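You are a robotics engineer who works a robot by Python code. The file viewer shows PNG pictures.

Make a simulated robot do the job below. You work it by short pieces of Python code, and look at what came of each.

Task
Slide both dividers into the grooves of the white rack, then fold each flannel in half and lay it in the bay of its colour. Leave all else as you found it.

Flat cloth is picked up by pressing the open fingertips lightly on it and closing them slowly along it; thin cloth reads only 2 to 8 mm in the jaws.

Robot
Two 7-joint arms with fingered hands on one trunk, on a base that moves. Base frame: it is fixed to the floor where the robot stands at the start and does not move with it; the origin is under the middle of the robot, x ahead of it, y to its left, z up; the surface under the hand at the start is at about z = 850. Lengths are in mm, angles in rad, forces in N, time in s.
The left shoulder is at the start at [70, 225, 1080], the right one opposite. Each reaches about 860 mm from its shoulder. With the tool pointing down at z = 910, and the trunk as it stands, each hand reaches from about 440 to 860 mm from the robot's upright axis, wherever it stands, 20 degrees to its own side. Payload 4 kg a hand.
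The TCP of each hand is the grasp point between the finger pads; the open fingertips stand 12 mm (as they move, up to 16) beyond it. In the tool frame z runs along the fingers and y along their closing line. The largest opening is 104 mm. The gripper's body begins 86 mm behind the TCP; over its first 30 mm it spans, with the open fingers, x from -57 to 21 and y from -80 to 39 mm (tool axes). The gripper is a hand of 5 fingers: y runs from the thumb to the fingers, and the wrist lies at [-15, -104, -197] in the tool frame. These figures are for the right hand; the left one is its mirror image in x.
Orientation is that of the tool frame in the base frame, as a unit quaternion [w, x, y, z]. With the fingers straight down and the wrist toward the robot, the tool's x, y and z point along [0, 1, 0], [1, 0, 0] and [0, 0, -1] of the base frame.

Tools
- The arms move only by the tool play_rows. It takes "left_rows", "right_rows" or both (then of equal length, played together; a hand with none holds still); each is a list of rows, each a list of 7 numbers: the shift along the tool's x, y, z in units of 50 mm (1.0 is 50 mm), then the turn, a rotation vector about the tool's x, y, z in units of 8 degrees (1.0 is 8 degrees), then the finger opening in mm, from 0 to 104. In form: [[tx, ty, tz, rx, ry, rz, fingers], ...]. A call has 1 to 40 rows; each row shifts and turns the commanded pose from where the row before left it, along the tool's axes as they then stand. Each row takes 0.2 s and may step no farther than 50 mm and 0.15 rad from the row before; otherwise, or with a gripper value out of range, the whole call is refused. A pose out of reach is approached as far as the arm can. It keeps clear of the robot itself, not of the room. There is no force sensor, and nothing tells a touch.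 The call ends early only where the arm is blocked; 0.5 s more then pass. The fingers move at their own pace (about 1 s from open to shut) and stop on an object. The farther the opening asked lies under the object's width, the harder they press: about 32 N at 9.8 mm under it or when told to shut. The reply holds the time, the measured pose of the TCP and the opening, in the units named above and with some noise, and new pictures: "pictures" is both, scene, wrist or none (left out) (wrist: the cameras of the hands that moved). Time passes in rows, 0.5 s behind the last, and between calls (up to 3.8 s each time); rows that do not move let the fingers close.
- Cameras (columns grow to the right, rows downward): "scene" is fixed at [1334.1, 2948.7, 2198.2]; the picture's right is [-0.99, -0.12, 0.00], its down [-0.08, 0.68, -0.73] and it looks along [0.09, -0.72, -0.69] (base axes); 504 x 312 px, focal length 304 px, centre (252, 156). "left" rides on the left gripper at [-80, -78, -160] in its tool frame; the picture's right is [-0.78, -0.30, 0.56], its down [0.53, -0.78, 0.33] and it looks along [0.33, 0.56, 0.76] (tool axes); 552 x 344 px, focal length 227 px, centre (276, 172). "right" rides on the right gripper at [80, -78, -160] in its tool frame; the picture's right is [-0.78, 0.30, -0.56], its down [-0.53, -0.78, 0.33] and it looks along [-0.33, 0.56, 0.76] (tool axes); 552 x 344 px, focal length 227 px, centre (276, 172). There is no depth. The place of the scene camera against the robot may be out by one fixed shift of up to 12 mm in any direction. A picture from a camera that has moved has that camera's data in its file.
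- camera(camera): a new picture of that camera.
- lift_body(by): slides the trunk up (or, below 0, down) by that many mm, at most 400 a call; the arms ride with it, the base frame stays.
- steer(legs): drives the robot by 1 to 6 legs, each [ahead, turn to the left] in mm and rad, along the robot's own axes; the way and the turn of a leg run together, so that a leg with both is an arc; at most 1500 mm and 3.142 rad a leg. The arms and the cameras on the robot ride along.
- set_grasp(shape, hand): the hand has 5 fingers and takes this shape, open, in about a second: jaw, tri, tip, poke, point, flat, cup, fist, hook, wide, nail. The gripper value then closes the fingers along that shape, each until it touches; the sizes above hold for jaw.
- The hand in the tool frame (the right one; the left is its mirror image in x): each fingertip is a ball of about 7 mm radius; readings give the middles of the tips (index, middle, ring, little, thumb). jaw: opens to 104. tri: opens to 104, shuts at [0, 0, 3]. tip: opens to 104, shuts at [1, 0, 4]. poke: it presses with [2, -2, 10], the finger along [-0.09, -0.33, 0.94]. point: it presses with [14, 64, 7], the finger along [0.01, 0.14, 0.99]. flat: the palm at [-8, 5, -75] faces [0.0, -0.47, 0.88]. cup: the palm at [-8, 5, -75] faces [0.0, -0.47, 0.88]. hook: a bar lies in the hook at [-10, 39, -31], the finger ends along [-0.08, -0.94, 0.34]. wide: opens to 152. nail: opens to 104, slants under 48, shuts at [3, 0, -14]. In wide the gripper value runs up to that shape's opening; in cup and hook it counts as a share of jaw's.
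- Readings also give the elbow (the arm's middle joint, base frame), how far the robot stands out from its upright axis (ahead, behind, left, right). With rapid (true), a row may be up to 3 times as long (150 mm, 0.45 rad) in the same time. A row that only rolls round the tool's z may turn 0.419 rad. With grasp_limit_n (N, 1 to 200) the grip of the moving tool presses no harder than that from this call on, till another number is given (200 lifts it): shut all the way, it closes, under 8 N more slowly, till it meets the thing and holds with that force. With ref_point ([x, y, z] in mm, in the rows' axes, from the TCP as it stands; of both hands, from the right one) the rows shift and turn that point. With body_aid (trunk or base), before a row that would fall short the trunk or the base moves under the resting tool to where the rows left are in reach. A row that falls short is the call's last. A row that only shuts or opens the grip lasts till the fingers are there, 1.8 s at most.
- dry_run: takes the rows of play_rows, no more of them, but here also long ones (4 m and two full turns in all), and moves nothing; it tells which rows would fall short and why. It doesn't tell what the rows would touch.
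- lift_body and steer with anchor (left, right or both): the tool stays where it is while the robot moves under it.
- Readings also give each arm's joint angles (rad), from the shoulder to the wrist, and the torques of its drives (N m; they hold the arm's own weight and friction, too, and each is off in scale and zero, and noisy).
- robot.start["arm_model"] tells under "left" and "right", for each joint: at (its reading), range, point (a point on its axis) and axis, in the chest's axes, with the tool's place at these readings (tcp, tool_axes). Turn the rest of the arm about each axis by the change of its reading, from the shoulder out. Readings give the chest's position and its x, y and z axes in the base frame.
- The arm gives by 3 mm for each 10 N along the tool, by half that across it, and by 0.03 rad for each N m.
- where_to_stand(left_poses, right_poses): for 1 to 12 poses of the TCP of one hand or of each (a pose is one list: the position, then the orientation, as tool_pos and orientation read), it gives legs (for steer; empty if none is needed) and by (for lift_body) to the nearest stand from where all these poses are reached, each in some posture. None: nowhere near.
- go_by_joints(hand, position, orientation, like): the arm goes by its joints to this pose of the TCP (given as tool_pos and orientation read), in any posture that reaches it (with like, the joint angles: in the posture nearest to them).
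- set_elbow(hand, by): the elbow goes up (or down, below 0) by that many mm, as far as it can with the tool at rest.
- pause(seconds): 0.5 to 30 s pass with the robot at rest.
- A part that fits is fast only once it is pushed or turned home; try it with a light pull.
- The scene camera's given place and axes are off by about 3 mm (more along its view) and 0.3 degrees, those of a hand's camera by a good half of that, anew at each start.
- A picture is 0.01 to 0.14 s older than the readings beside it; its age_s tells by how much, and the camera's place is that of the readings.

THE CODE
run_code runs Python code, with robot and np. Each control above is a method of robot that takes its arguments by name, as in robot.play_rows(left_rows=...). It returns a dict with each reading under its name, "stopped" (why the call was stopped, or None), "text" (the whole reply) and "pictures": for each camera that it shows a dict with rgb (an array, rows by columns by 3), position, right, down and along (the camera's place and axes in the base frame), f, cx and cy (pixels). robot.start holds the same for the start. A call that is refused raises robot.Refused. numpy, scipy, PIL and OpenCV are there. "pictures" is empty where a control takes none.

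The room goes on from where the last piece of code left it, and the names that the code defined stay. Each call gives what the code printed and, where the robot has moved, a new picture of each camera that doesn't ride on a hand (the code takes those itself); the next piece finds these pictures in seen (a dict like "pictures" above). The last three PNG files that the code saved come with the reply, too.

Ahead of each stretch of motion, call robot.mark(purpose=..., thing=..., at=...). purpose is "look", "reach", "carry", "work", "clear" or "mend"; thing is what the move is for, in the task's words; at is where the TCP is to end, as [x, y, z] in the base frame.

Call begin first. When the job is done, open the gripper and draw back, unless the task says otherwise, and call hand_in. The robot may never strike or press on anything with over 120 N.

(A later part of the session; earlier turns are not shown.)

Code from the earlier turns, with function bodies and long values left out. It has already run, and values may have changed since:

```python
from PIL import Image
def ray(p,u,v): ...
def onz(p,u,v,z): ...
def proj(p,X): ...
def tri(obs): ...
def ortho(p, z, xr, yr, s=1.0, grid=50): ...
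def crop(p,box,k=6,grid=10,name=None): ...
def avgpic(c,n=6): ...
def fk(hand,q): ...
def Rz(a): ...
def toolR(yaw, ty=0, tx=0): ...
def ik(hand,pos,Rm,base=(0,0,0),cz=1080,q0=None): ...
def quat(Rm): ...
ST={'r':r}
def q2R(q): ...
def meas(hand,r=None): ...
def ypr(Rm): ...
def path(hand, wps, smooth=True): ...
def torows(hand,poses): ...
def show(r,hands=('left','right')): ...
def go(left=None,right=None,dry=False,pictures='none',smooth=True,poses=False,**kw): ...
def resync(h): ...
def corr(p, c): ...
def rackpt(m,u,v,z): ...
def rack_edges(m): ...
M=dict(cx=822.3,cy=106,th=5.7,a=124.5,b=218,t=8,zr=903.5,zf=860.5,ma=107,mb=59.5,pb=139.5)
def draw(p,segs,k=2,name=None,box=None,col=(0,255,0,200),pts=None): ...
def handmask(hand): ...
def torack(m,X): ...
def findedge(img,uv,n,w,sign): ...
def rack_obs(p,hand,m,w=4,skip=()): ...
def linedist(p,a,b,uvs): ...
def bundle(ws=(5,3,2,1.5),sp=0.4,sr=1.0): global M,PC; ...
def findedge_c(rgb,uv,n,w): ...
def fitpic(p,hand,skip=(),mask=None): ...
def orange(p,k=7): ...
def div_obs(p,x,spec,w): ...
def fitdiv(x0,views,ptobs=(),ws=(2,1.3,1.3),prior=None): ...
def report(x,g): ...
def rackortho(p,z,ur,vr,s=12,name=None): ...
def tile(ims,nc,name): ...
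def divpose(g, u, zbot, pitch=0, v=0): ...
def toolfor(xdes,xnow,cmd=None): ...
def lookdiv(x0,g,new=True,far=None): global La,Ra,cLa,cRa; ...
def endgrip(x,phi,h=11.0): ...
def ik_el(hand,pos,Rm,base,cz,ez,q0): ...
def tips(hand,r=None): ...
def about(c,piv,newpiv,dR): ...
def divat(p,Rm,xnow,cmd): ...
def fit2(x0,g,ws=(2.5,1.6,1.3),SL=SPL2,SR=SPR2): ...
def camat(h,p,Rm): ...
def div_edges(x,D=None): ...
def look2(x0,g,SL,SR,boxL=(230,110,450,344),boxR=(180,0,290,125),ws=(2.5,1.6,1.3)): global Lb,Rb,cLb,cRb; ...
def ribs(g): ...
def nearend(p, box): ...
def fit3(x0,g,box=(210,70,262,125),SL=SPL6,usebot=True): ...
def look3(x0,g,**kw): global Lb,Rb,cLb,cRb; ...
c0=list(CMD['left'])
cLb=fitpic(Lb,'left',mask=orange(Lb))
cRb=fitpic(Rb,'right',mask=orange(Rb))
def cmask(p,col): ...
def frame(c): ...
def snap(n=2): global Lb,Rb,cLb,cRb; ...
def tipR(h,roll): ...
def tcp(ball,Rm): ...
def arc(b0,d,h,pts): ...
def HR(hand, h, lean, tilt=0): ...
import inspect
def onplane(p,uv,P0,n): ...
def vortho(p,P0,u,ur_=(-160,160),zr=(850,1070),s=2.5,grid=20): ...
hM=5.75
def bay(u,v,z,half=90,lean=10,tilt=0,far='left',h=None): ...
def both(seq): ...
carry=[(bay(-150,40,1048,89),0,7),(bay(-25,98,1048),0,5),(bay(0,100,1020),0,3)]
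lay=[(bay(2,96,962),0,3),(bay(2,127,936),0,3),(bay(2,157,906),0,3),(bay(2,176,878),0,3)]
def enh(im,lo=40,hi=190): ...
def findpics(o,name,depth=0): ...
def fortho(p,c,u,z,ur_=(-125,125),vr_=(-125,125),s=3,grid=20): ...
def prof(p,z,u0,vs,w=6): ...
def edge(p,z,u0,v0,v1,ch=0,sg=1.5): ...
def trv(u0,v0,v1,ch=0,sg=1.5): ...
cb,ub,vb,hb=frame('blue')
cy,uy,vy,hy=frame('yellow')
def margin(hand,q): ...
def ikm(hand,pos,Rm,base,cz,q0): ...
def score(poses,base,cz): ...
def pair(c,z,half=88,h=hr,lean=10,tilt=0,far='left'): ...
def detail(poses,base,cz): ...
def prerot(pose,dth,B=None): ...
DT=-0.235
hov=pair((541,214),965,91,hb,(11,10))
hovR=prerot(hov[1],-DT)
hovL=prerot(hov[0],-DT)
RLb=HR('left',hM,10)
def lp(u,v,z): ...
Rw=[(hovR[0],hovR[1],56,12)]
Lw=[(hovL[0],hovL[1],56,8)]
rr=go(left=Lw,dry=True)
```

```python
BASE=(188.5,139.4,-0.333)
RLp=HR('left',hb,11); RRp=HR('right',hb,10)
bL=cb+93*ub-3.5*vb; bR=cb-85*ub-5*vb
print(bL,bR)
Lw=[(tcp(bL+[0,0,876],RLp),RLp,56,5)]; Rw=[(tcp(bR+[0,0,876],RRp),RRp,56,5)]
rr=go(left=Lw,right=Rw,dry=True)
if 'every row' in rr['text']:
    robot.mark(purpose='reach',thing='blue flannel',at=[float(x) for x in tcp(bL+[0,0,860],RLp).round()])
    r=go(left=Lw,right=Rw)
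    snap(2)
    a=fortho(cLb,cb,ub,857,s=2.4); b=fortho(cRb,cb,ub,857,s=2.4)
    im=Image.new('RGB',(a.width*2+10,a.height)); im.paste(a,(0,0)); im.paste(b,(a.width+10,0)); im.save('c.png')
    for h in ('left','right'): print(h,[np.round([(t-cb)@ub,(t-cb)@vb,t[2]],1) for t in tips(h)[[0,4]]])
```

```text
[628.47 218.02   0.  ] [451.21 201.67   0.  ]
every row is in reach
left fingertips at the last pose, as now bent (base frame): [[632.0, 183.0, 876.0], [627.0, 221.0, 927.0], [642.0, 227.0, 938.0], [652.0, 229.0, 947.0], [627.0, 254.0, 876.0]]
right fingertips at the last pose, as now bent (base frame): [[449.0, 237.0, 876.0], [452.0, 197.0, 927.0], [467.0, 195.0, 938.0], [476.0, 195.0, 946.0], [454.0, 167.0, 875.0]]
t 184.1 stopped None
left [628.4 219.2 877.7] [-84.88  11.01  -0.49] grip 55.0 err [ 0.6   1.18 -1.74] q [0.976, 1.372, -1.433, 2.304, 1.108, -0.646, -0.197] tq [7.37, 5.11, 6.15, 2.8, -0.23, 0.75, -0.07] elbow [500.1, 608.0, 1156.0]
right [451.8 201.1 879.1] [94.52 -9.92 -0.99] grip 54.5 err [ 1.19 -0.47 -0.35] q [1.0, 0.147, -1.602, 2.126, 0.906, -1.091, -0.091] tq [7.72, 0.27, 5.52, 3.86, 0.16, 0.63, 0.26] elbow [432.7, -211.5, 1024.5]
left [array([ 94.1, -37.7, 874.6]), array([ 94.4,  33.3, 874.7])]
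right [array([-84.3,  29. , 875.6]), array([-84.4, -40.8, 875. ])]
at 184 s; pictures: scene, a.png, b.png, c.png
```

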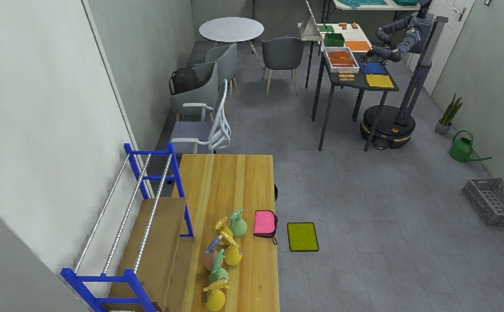

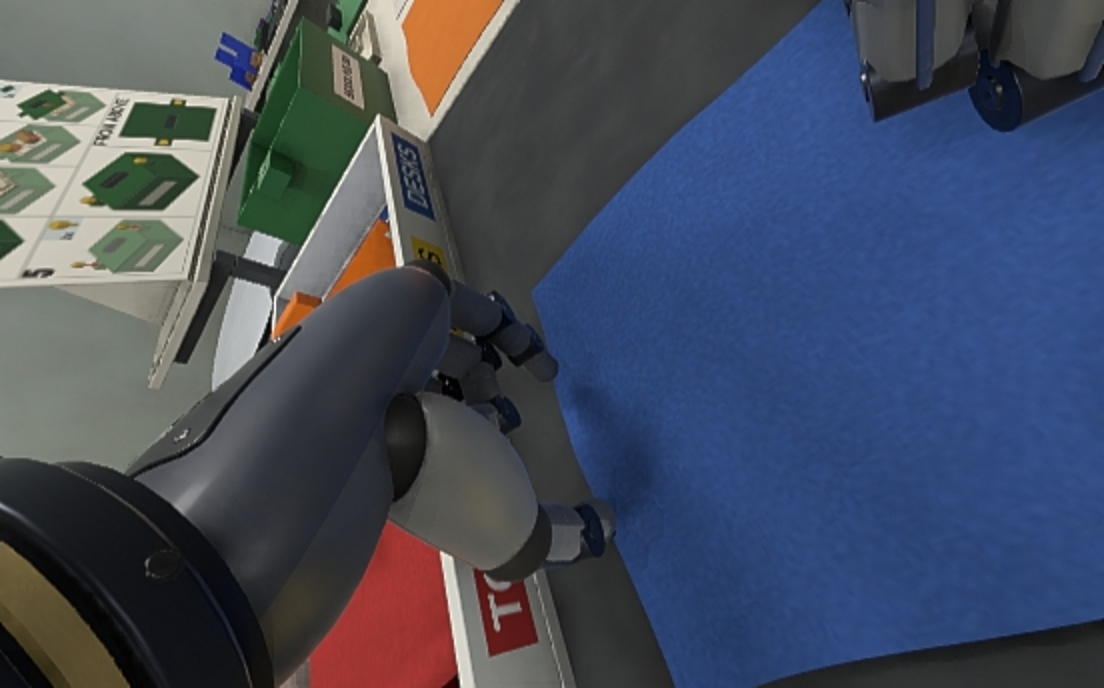

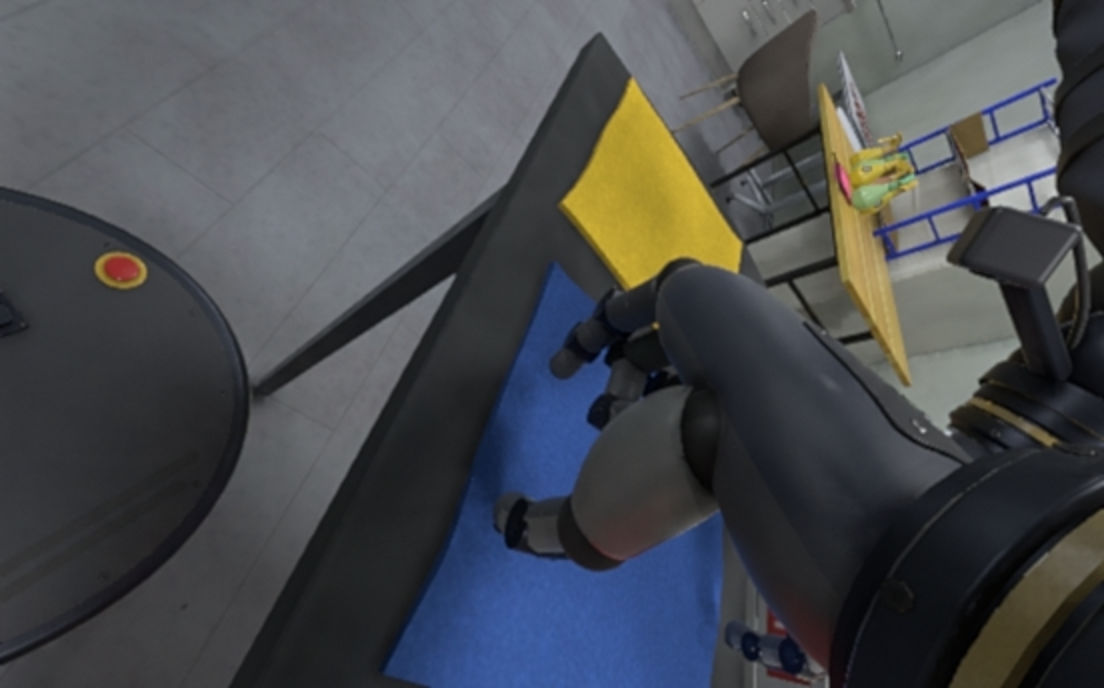

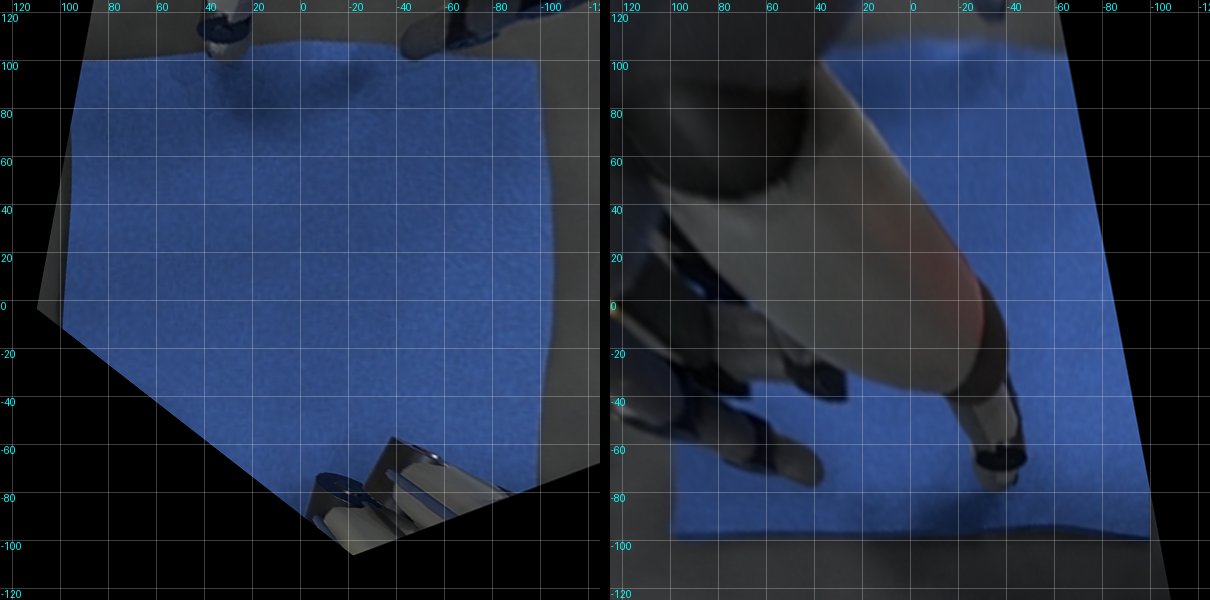

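```python
bL2=bL-2*vb-0.5*ub; bR2=bR+1.2*vb
Lw=[(tcp(bL2+[0,0,868],RLp),RLp,56,1),(tcp(bL2+[0,0,861.3],RLp),RLp,56,3),(None,None,0,10),(None,None,0,1)]
Rw=[(tcp(bR2+[0,0,868],RRp),RRp,56,1),(tcp(bR2+[0,0,860.6],RRp),RRp,56,3),(None,None,0,10),(None,None,0,1)]
r=go(left=Lw,right=Rw,grasp_limit_n=15)
for h in ('left','right'): print(h,[np.round([(t-cb)@ub,(t-cb)@vb,t[2]],1) for t in tips(h)[[0,4]]])
snap(2)
a=fortho(cLb,cb,ub,857,s=2.4); b=fortho(cRb,cb,ub,857,s=2.4)
im=Image.new('RGB',(a.width*2+10,a.height)); im.paste(a,(0,0)); im.paste(b,(a.width+10,0)); im.save('c.png')
```

```text
t 188.7 stopped None
left [627.1 216.  863.7] [-84.87  11.12  -0.61] grip 10.1 err [-0.37  0.02 -1.04] q [0.944, 1.347, -1.443, 2.285, 1.051, -0.627, -0.171] tq [7.74, 5.24, 5.82, 2.47, -0.23, 0.55, -0.06] elbow [503.0, 601.9, 1151.5]
right [450.6 203.2 863.9] [ 94.4  -10.03  -1.  ] grip 10.2 err [ 0.09  0.43 -0.15] q [0.977, 0.15, -1.625, 2.105, 0.876, -1.066, -0.103] tq [7.15, -0.95, 5.35, 3.17, 0.35, 0.25, 0.19] elbow [425.1, -215.4, 1016.2]
left [array([ 90.6, -12.8, 860.7]), array([ 90.9,   2.8, 861.3])]
right [array([-88.2,   6.1, 860.8]), array([-86.1, -12.4, 862.2])]
at 189 s; pictures: scene, a.png, b.png, c.png
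```

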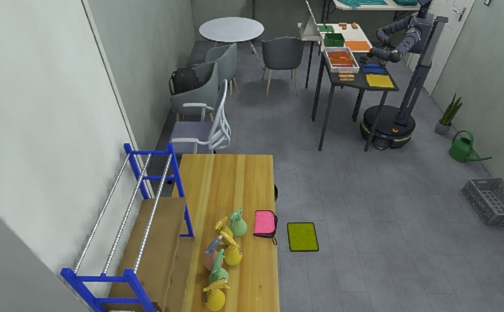

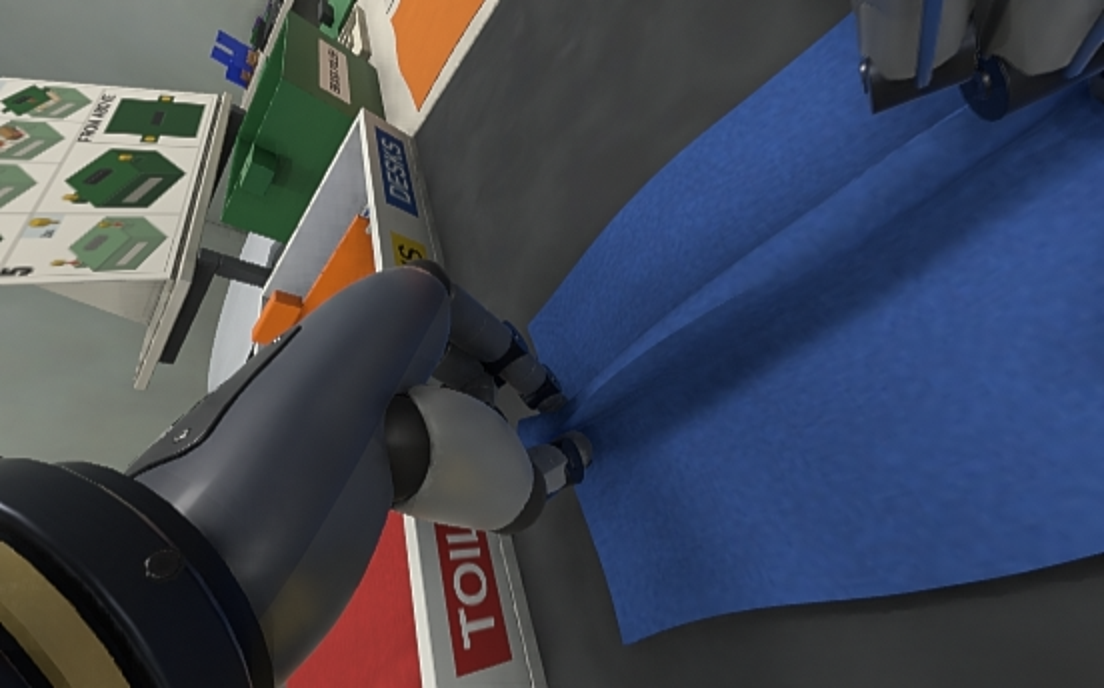

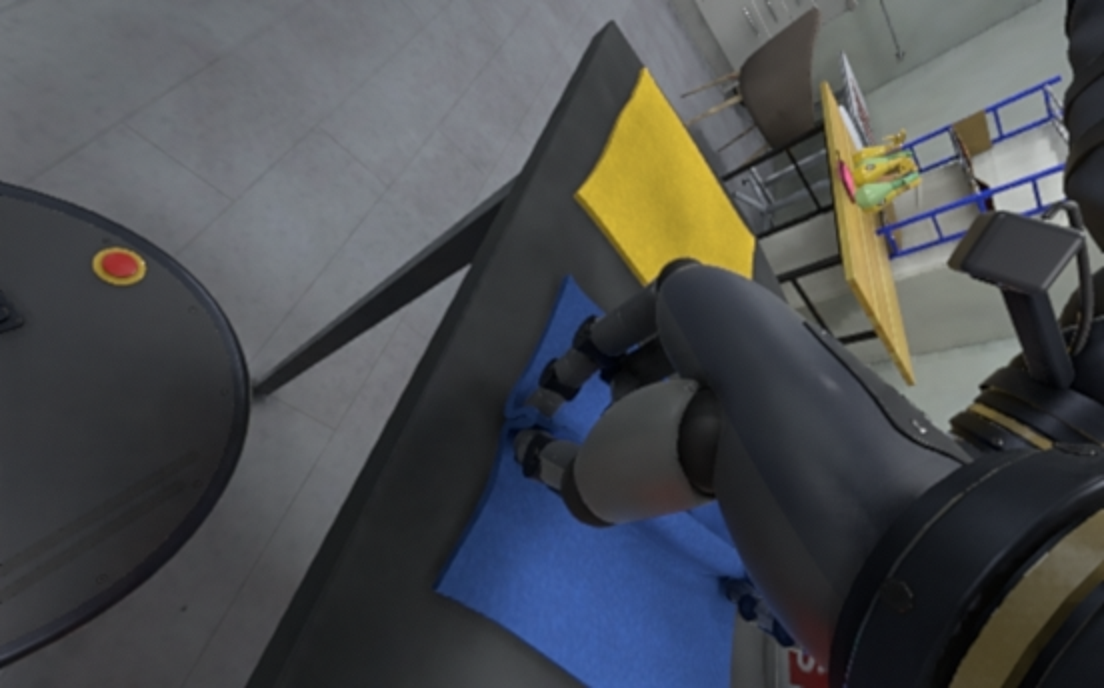

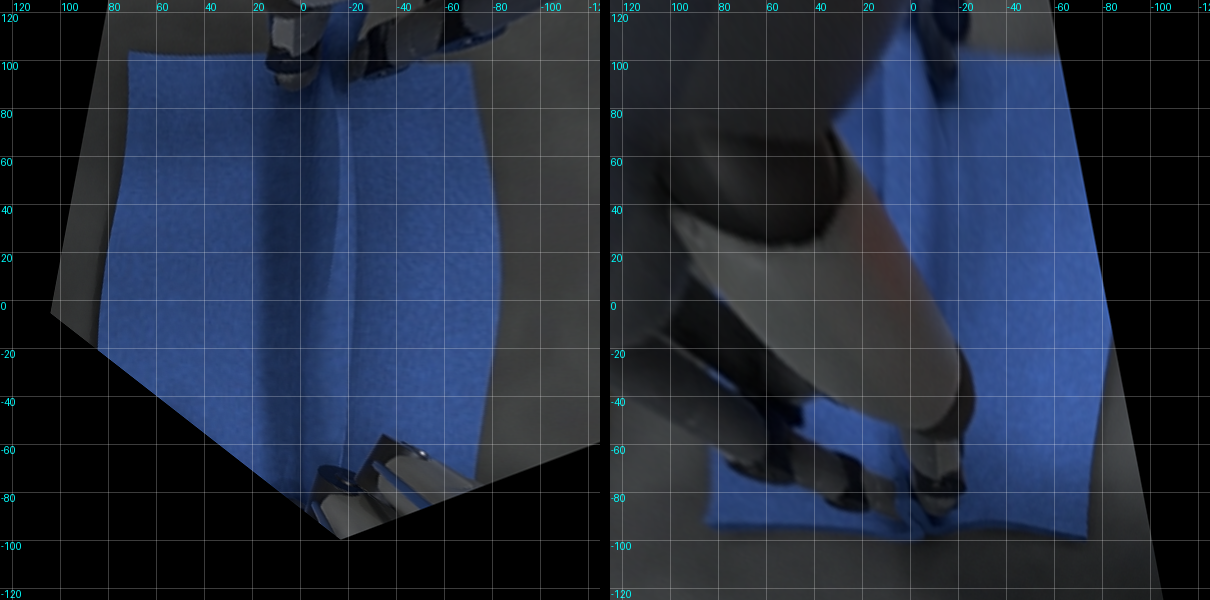

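```python
s=avgpic('scene',4)
crop(s,(290,0,360,60),k=12,grid=10,name='a.png')
for z in (857,900): print([onz(cLb,uv,z).round() for uv in ((195/2,280/2),(152/2,385/2))])
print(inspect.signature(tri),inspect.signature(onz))
def pairb(c,z,half,h,lean,far='left',offL=(0,-1,1),offR=(-0.5,0,0),tilt=0):
    u=np.array([np.cos(np.radians(h)),np.sin(np.radians(h)),0]); Rl=HR('left',h,lean[0],tilt);Rr=HR('right',h,lean[1],tilt)
    c=np.array([c[0],c[1],z],float); s=1 if far=='left' else -1
    return (tcp(c+s*half*u+offL,Rl),Rl),(tcp(c-s*half*u+offR,Rr),Rr)
def bayb(u,v,z,half,lean,**k): return pairb(rackpt(M,u,v,z),z,half,hM,lean,**k)
c0=(bL2+bR2)/2; print(c0,np.linalg.norm(bL2-bR2),torack(M,c0))
carry=[(pairb(c0-4*vb,905,90,hb,(11,10)),0,3),(pairb(c0-40*vb+8*ub,985,92,hb,(11,10)),0,4),(bayb(-190,-70,1035,92,(13,10)),0,6),(bayb(-40,-175,1035,92,(14,10)),0,6),(bayb(0,-184,1015,92,(14,10)),0,3)]
lay=[(bayb(0,-186,962,92,(14,10)),0,3),(bayb(0,-156,936,92,(14,10)),0,3),(bayb(0,-126,906,92,(14,10)),0,3),(bayb(0,-107,880,92,(14,10)),0,3)]
rr=go(**both(carry+lay),dry=True)
```

```text
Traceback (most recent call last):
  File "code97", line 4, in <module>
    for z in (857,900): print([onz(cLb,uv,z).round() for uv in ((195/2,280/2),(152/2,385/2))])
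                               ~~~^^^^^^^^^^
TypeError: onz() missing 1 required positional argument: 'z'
at 189 s; pictures: a.png
```

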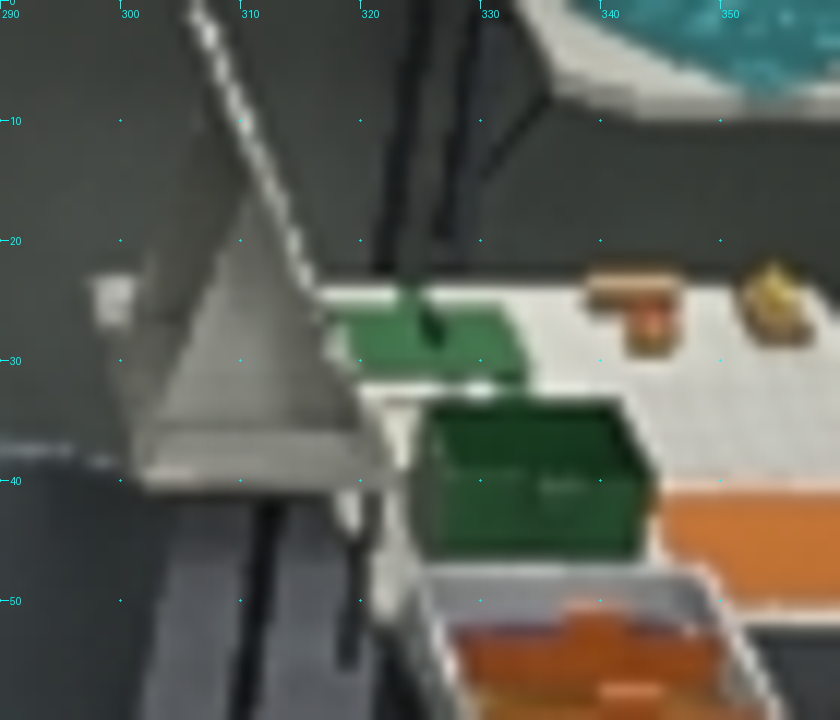

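```python
def ray(p,uv):
    d=p['along']+p['right']*(uv[0]-p['cx'])/p['f']+p['down']*(uv[1]-p['cy'])/p['f']; return np.array(p['position']),d/np.linalg.norm(d)
def tri2(rs):
    A=sum(np.eye(3)-np.outer(d,d) for o,d in rs); b=sum((np.eye(3)-np.outer(d,d))@o for o,d in rs); X=np.linalg.solve(A,b)
    return X.round(),[round(float(np.linalg.norm(np.cross(X-o,d))),1) for o,d in rs]
print('poster foot',tri2([ray(s,(322,39.5)),ray(cLb,(196/2,280/2))]))
print('poster foot back',tri2([ray(s,(302,40)),ray(cLb,(152/2,385/2))]))
print('box top corner',tri2([ray(s,(344.5,39.5)),ray(cLb,(262/2,130/2))]))
def pairb(c,z,half,h,lean,far='left',offL=(0,-1,1),offR=(-0.5,0,0),tilt=0):
    u=np.array([np.cos(np.radians(h)),np.sin(np.radians(h)),0]); Rl=HR('left',h,lean[0],tilt);Rr=HR('right',h,lean[1],tilt)
    c=np.array([c[0],c[1],z],float); s=1 if far=='left' else -1
    return (tcp(c+s*half*u+offL,Rl),Rl),(tcp(c-s*half*u+offR,Rr),Rr)
def bayb(u,v,z,half,lean,**k): return pairb(rackpt(M,u,v,z),z,half,hM,lean,**k)
c0=(bL2+bR2)/2; print(c0,np.linalg.norm(bL2-bR2),torack(M,c0))
carry=[(pairb(c0-4*vb,905,90,hb,(11,10)),0,3),(pairb(c0-40*vb+8*ub,985,92,hb,(11,10)),0,4),(bayb(-190,-70,1035,92,(13,10)),0,6),(bayb(-40,-175,1035,92,(14,10)),0,6),(bayb(0,-184,1015,92,(14,10)),0,3)]
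lay=[(bayb(0,-186,962,92,(14,10)),0,3),(bayb(0,-156,936,92,(14,10)),0,3),(bayb(0,-126,906,92,(14,10)),0,3),(bayb(0,-107,880,92,(14,10)),0,3)]
rr=go(**both(carry+lay),dry=True)
```

```text
poster foot (array([ 994., -116.,  958.]), [2.5, 2.5])
poster foot back (array([1191.,  -92.,  955.]), [0.7, 0.7])
box top corner (array([ 778., -113.,  965.]), [7.4, 7.4])
[539.63 209.43   0.  ] 177.50814065839347 [-271.87  130.26    0.  ]
every row is in reach
left fingertips at the last pose, as now bent (base frame): [[925.0, 0.0, 881.0], [918.0, 10.0, 943.0], [933.0, 14.0, 953.0], [943.0, 16.0, 960.0], [924.0, 16.0, 881.0]]
right fingertips at the last pose, as now bent (base frame): [[736.0, -1.0, 879.0], [740.0, -11.0, 942.0], [755.0, -12.0, 952.0], [766.0, -12.0, 958.0], [741.0, -17.0, 880.0]]
at 189 s; pictures: scene
```

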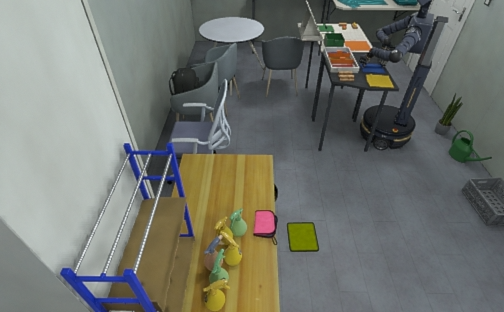

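```python
robot.mark(purpose='carry',thing='blue flannel',at=[float(x) for x in lay[-1][0][0][0].round()])
r=go(**both(carry))
print([torack(M,t).round(1) for t in tips('left')[[0,4]]],[torack(M,t).round(1) for t in tips('right')[[0,4]]])
snap(3)
s=avgpic('scene',2)
crop(s,(305,5,405,95),k=8,grid=0,name='c.png')
```

```text
t 194.1 stopped None
left [ 932.7  -68.8 1017.8] [-84.38  13.88  -0.68] grip 9.7 err [ 0.39 -0.98 -1.6 ] q [1.508, 0.033, -1.171, 0.408, 1.536, -1.063, -0.955] tq [21.5, 1.42, 3.14, 2.16, -0.29, 1.17, -0.11] elbow [637.8, 211.5, 1188.8]
right [ 749.8  -86.2 1018.8] [95.2  -9.93 -1.04] grip 9.1 err [ 0.81 -0.88  0.35] q [1.342, 0.304, -1.07, 1.084, 1.768, -1.504, -1.326] tq [15.95, 2.83, 5.36, 2.46, 1.07, -0.29, 0.4] elbow [451.4, -279.0, 1141.7]
[array([  90.6, -194. , 1014.8]), array([  90.9, -177.8, 1015.3])] [array([ -96.6, -176.6, 1015.1]), array([ -90.9, -193.3, 1017.4])]
at 195 s; pictures: scene, a.png, b.png, c.png
```

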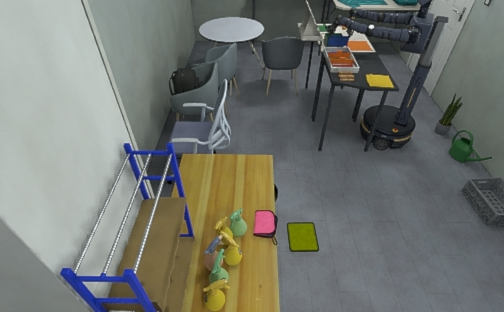

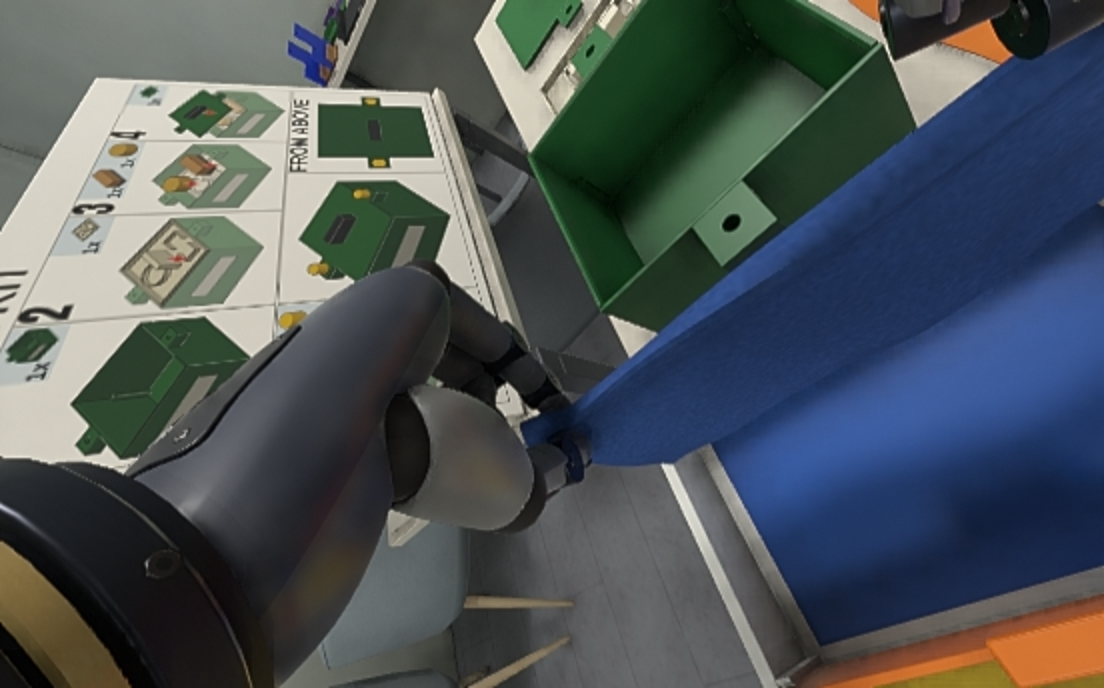

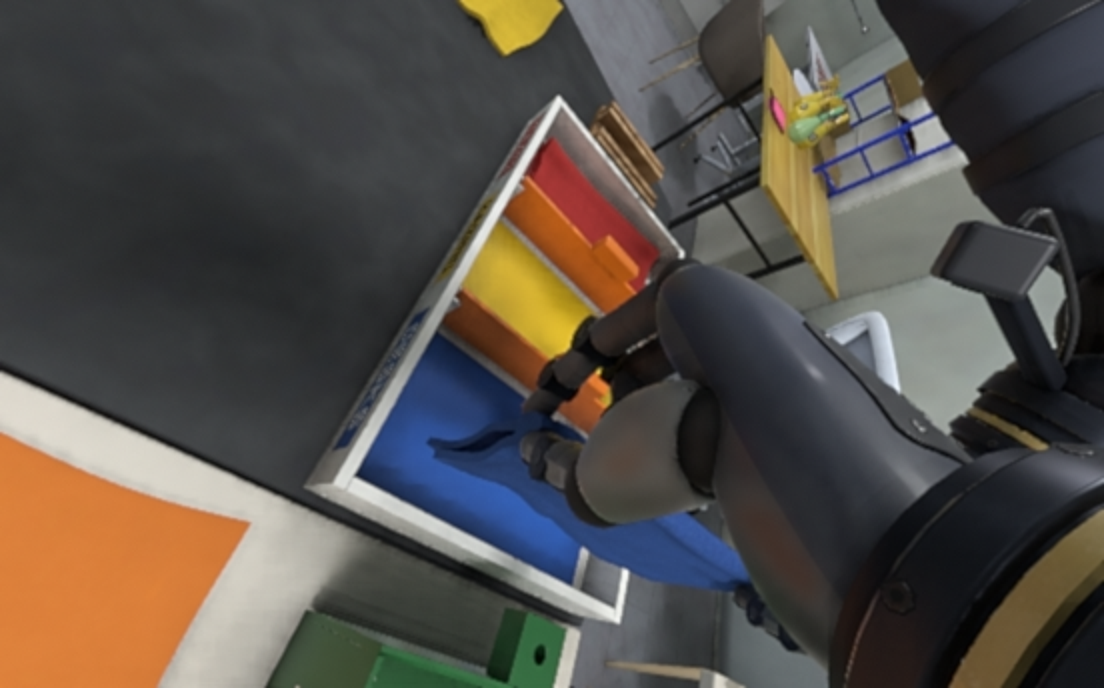

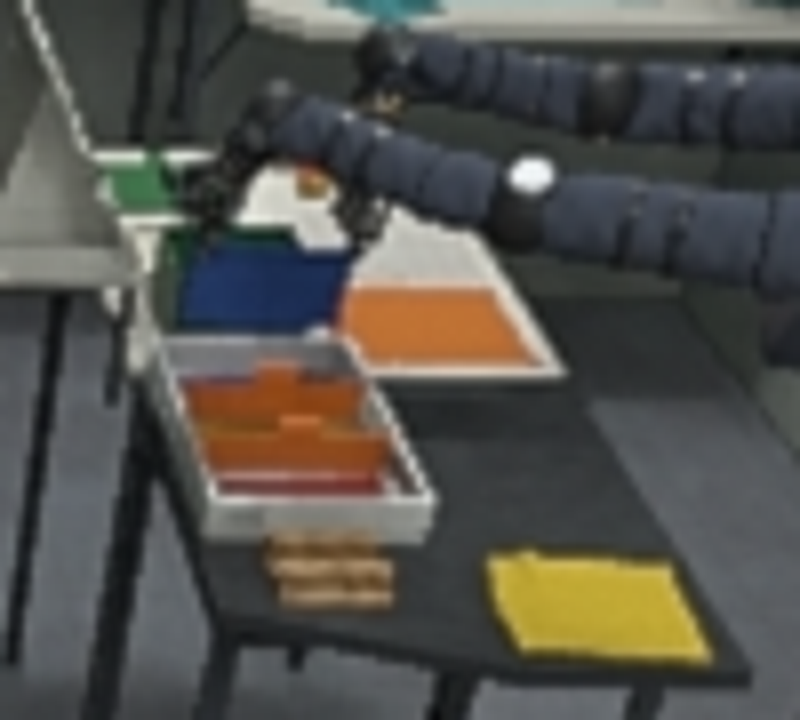

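```python
K=dict(offL=(0,0,1),offR=(-0.5,0.5,0))
lay=[(bayb(2,-182,964,91,(14,10),**K),0,3),(bayb(2,-155,938,91,(14,10),**K),0,3),(bayb(2,-127,909,90.5,(14,10),**K),0,3),(bayb(2,-108,883,90,(14,10),**K),0,3)]
r=go(**both(lay))
print([torack(M,t).round(1) for t in tips('left')[[0,4]]],[torack(M,t).round(1) for t in tips('right')[[0,4]]])
snap(3)
def two(z,vr_,s=3,name='c.png'):
    a=rackortho(cLb,z,(-130,130),vr_,s=s); b=rackortho(cRb,z,(-130,130),vr_,s=s)
    im=Image.new('RGB',(a.width*2+10,a.height)); im.paste(a,(0,0)); im.paste(b,(a.width+10,0)); im.save(name)
two(866,(-225,-60))
```

```text
t 197.5 stopped None
left [923.    8.5 886.2] [-84.27  13.89  -0.58] grip 9.7 err [-1.7 -0.3 -1.2] q [1.239, 0.318, -1.213, 0.782, 1.511, -0.895, -0.929] tq [20.06, -0.17, 5.39, 2.43, 0.11, 0.53, -0.07] elbow [644.1, 307.9, 1103.4]
right [745.5  -9.2 886.5] [ 95.69 -10.15  -0.76] grip 9.1 err [ 0.15 -0.4   0.05] q [1.148, 0.192, -1.178, 1.075, 1.649, -1.265, -1.356] tq [16.14, 0.44, 6.27, 2.54, 0.99, 0.0, 0.23] elbow [450.6, -237.1, 1072.5]
[array([  88.7, -116.1,  883.2]), array([ 89. , -99.9, 883.7])] [array([-93.2, -99.6, 882.7]), array([ -87.4, -116.3,  885.1])]
at 198 s; pictures: scene, a.png, b.png, c.png
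```

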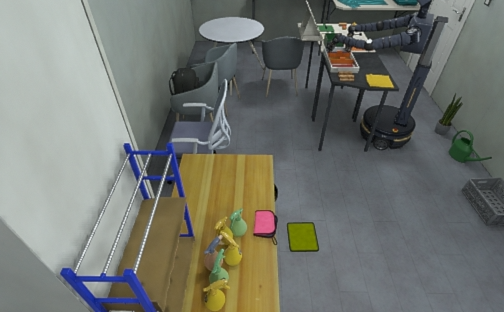

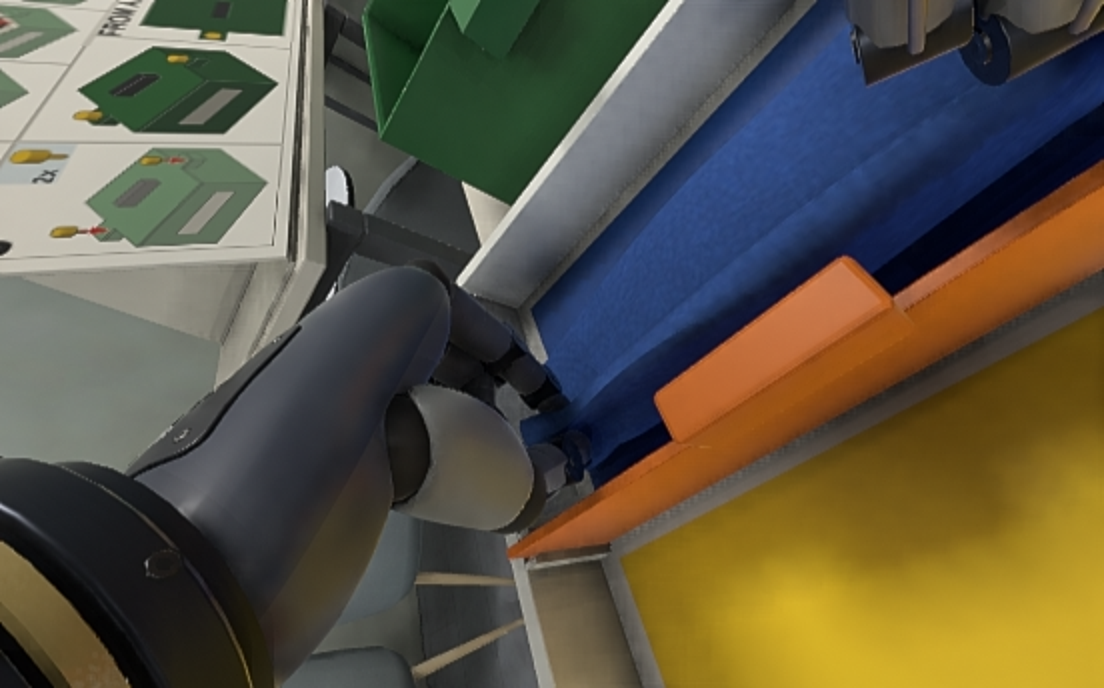

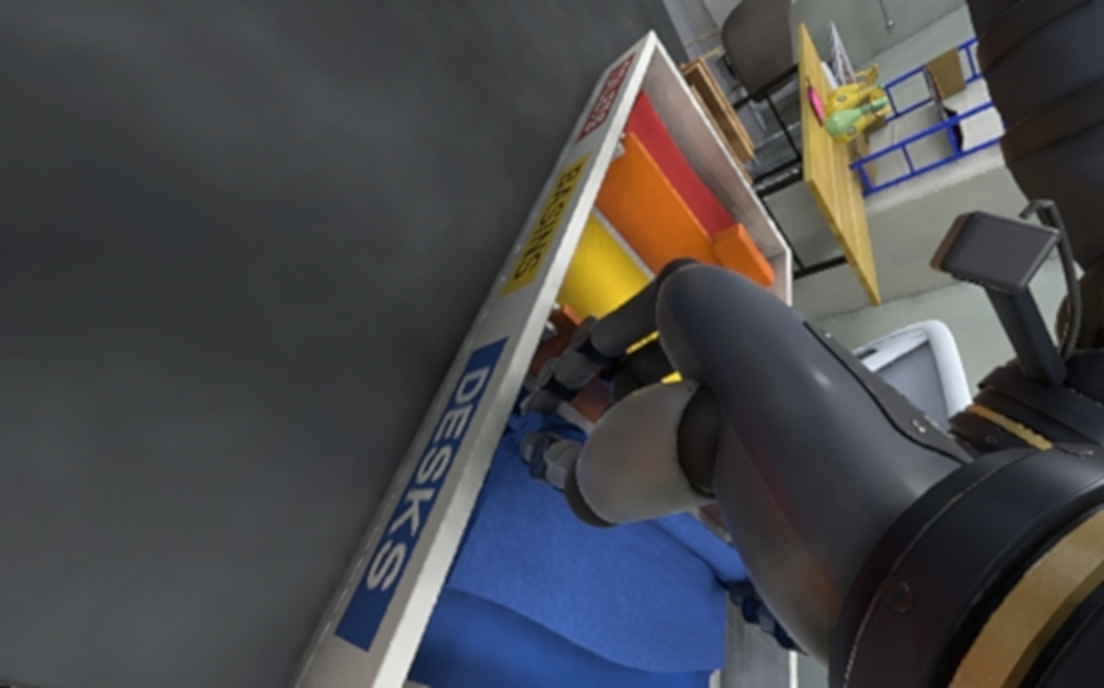

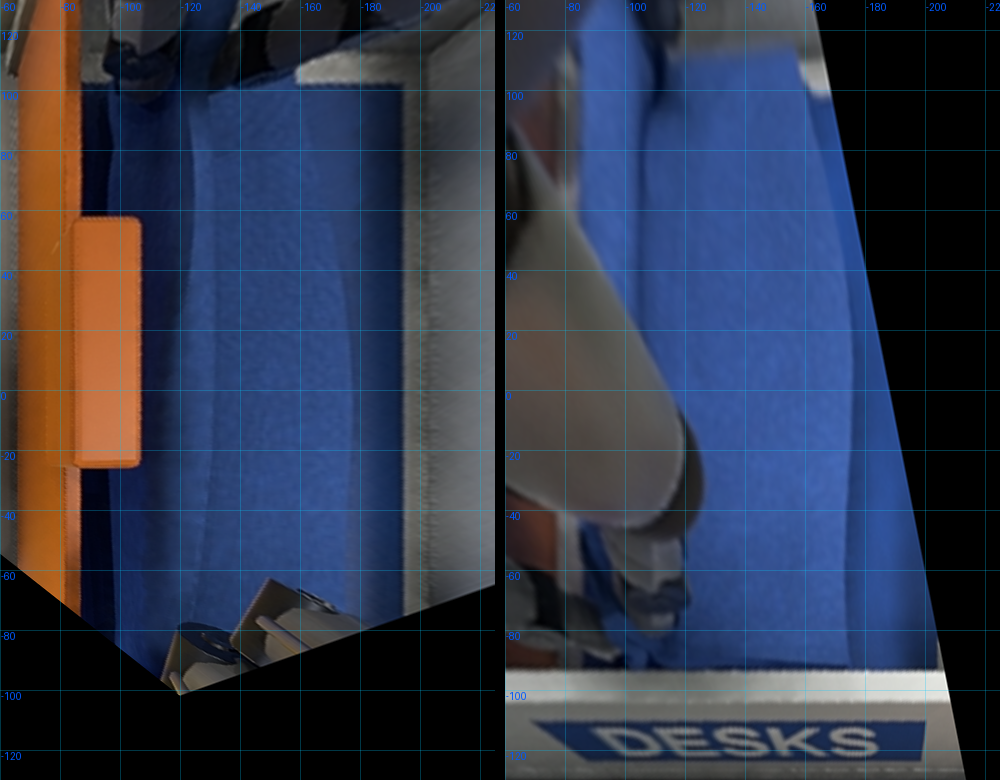

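```python
robot.mark(purpose='clear',thing='blue flannel',at=[float(x) for x in bayb(2,-116,965,90,(14,10),**K)[0][0].round()])
r=go(**both([(bayb(2,-109,883,90,(14,10),**K),14,1),(bayb(2,-112,884,90,(14,10),**K),28,2),(bayb(2,-112,908,90,(14,10),**K),30,3),(bayb(2,-116,965,90,(14,10),**K),40,3)]))
snap(4)
two(866,(-225,-60))
```

```text
t 199.8 stopped None
left [926.1   1.9 967.7] [-84.38  13.9   -0.57] grip 39.3 err [ 0.6   1.06 -1.7 ] q [1.375, 0.339, -1.234, 0.843, 1.532, -1.007, -0.831] tq [20.27, 0.63, 6.25, 2.08, 0.18, 0.58, -0.06] elbow [654.3, 313.0, 1147.2]
right [744.3 -17.3 968. ] [ 95.69 -10.26  -0.76] grip 37.9 err [-1.85 -0.54 -0.45] q [1.271, 0.229, -1.141, 1.155, 1.705, -1.365, -1.25] tq [16.96, 1.15, 6.3, 2.21, 0.98, 0.18, 0.29] elbow [459.7, -252.8, 1109.2]
at 200 s; pictures: scene, a.png, b.png, c.png
```

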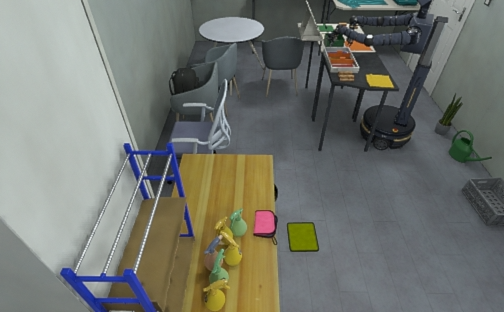

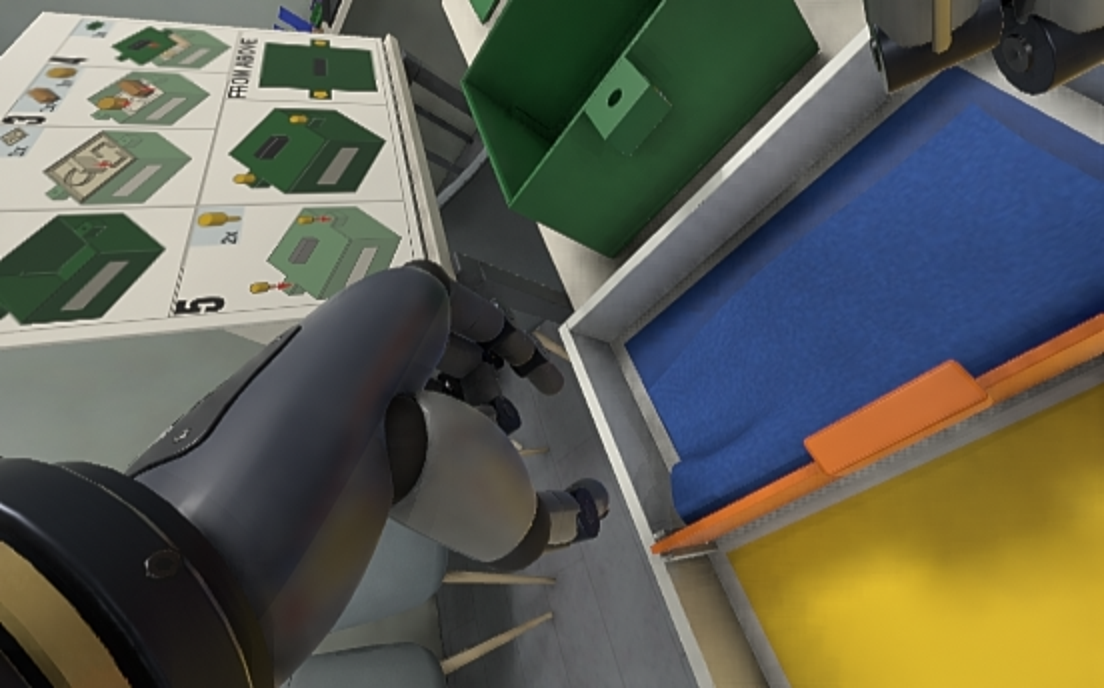

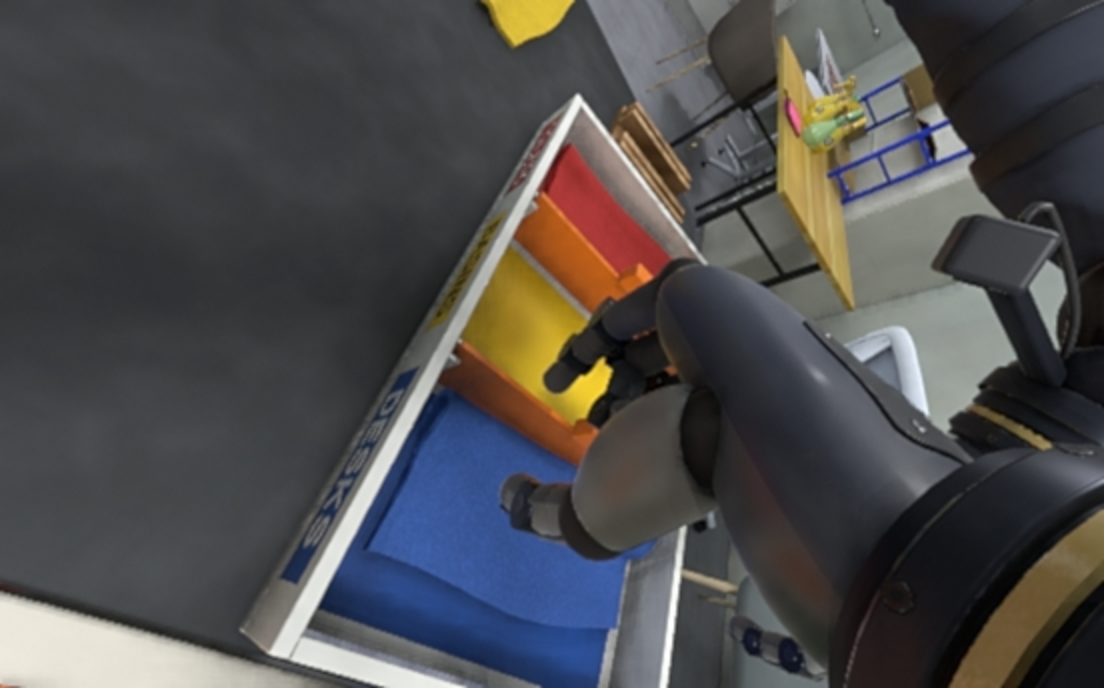

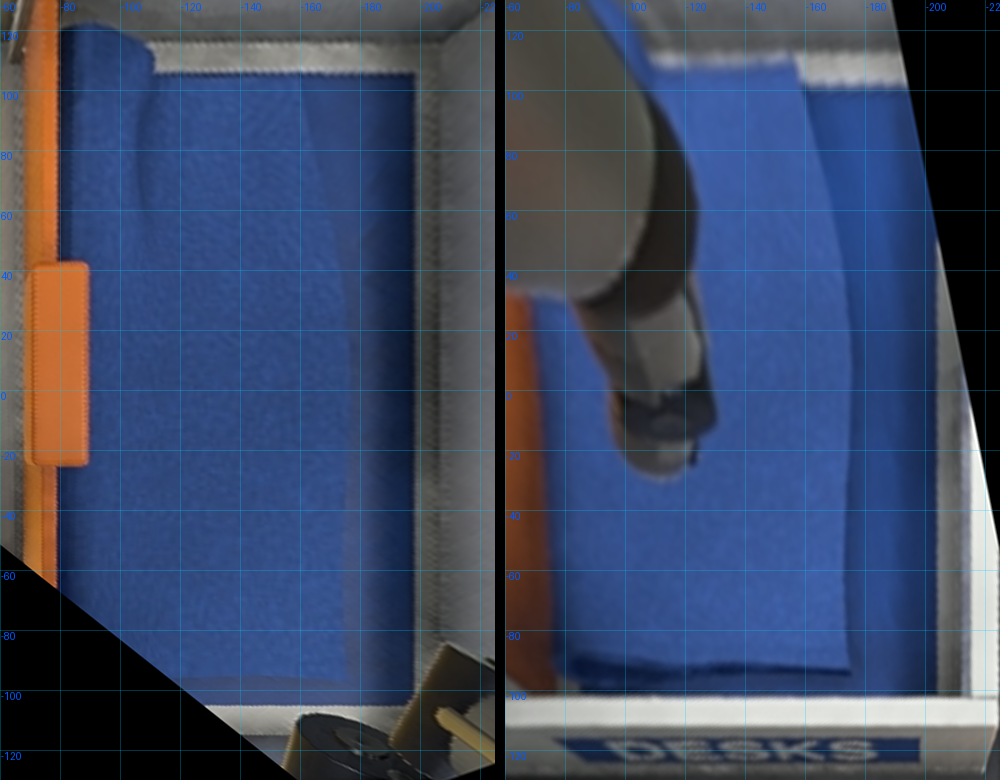

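```python
q00={h:np.array(ST['r'][h+'_joint angles']) for h in ('left','right')}
cyy=cy+4*uy
for hd in (-0.08,0.0,0.08):
  for cz in (1203,):
    for ln in ((15,15),(20,20)):
        B=(188.5,139.4,hd); print(hd,cz,ln)
        detail([pairb(cyy,965,89,hy,(10,ln[1])),pairb(cyy,860,89,hy,(10,ln[1])),pairb(cyy-30*vy,985,89,hy,(12,ln[1])),bayb(0,46,1030,91,(ln[0],12)),bayb(0,-34,880,91,(ln[0],12))],B,cz)
print('right far')
for hd in (0.28,0.35):
        B=(188.5,139.4,hd); print(hd)
        k=dict(far='right')
        detail([pairb(cyy,965,89,hy,(8,10),**k),pairb(cyy,860,89,hy,(8,10),**k),pairb(cyy-30*vy,985,89,hy,(8,10),**k),bayb(0,46,1030,91,(12,12),**k),bayb(0,-34,880,91,(12,12),**k)],B,1203)
```

```text
-0.08 1203 (15, 15)
    l e0 m0.46 j3 el[ 305.  687. 1208.] r e21 m0.00 j1 el[ 526.   34. 1095.]
    l e0 m0.56 j3 el[ 330.  684. 1187.] r e2 m0.00 j1 el[450.  40. 984.]
    l e0 m0.38 j3 el[ 312.  687. 1207.] r e4 m0.00 j1 el[ 542.   33. 1147.]
    l e0 m0.72 j1 el[ 599.  419. 1166.] r e0 m0.74 j1 el[ 541. -208. 1133.]
    l e0 m0.43 j1 el[ 595.  323. 1123.] r e0 m0.83 j5 el[ 484. -245. 1042.]
-0.08 1203 (20, 20)
    l e0 m0.46 j3 el[ 305.  687. 1208.] r e24 m0.00 j1 el[ 516.   35. 1072.]
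    l e0 m0.56 j3 el[ 330.  684. 1187.] r e3 m0.00 j1 el[431.  42. 968.]
    l e0 m0.38 j3 el[ 312.  687. 1207.] r e9 m0.00 j1 el[ 537.   33. 1126.]
    l e0 m0.77 j1 el[ 594.  436. 1159.] r e0 m0.74 j1 el[ 541. -208. 1133.]
    l e0 m0.52 j1 el[ 594.  351. 1113.] r e0 m0.83 j5 el[ 484. -245. 1042.]
0.0 1203 (15, 15)
    l e0 m0.51 j3 el[ 304.  691. 1187.] r e6 m0.00 j1 el[ 540.   62. 1112.]
    l e0 m0.61 j3 el[ 321.  687. 1165.] r e0 m0.04 j1 el[ 498.   50. 1020.]
    l e0 m0.43 j3 el[ 313.  690. 1186.] r e0 m0.04 j1 el[ 556.   48. 1154.]
    l e0 m0.58 j1 el[ 586.  403. 1186.] r e0 m0.76 j5 el[ 554. -216. 1132.]
    l e6 m0.09 j3 el[ 569.  273. 1138.] r e0 m0.82 j5 el[ 490. -250. 1033.]
0.0 1203 (20, 20)
    l e0 m0.51 j3 el[ 304.  691. 1187.] r e11 m0.00 j1 el[ 532.   62. 1091.]
    l e0 m0.61 j3 el[ 321.  687. 1165.] r e0 m0.02 j1 el[ 494.   55. 1019.]
    l e0 m0.43 j3 el[ 313.  690. 1186.] r e0 m0.02 j1 el[ 549.   56. 1138.]
    l e0 m0.64 j1 el[ 583.  423. 1176.] r e0 m0.76 j5 el[ 554. -216. 1132.]
    l e0 m0.31 j1 el[ 576.  315. 1126.] r e0 m0.82 j5 el[ 490. -250. 1033.]
0.08 1203 (15, 15)
    l e0 m0.56 j3 el[ 304.  692. 1172.] r e0 m0.04 j1 el[ 554.   79. 1120.]
    l e0 m0.66 j3 el[ 315.  686. 1146.] r e0 m0.10 j1 el[ 515.   57. 1020.]
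    l e0 m0.48 j3 el[ 313.  690. 1176.] r e0 m0.11 j1 el[ 573.   59. 1157.]
    l e0 m0.39 j1 el[ 571.  373. 1210.] r e0 m0.65 j5 el[ 563. -207. 1101.]
    l e19 m0.09 j3 el[ 551.  276. 1137.] r e0 m0.80 j5 el[ 495. -254. 1026.]
0.08 1203 (20, 20)
    l e0 m0.56 j3 el[ 304.  692. 1172.] r e0 m0.01 j1 el[ 545.   86. 1104.]
    l e0 m0.66 j3 el[ 315.  686. 1146.] r e0 m0.08 j1 el[ 512.   63. 1020.]
    l e0 m0.48 j3 el[ 313.  690. 1176.] r e0 m0.08 j1 el[ 566.   68. 1142.]
    l e0 m0.49 j1 el[ 569.  404. 1198.] r e0 m0.65 j5 el[ 563. -207. 1101.]
    l e9 m0.09 j1 el[ 550.  274. 1136.] r e0 m0.80 j5 el[ 495. -254. 1026.]
right far
0.28
    l e0 m0.16 j3 el[ 140.  701. 1193.] r e0 m0.45 j1 el[ 634.   36. 1182.]
    l e0 m0.28 j3 el[ 161.  702. 1168.] r e0 m0.44 j1 el[ 608.   33. 1074.]
    l e0 m0.10 j3 el[ 159.  703. 1190.] r e0 m0.55 j1 el[ 641.    7. 1182.]
    l e0 m0.53 j1 el[ 503.  489. 1179.] r e0 m0.59 j5 el[ 638. -100. 1135.]
    l e0 m0.30 j1 el[ 512.  412. 1121.] r e0 m0.79 j5 el[ 613. -144. 1081.]
0.35
    l e0 m0.21 j3 el[ 140.  702. 1179.] r e0 m0.55 j1 el[ 647.   38. 1159.]
    l e0 m0.32 j3 el[ 150.  699. 1144.] r e0 m0.53 j1 el[ 619.   33. 1062.]
    l e0 m0.14 j3 el[ 160.  704. 1182.] r e0 m0.63 j1 el[ 653.   10. 1156.]
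    l e0 m0.44 j1 el[ 490.  482. 1197.] r e0 m0.56 j5 el[ 646. -104. 1121.]
    l e0 m0.20 j1 el[ 494.  399. 1112.] r e0 m0.79 j5 el[ 617. -154. 1074.]
at 200 s; pictures: none, as the robot has not moved
```

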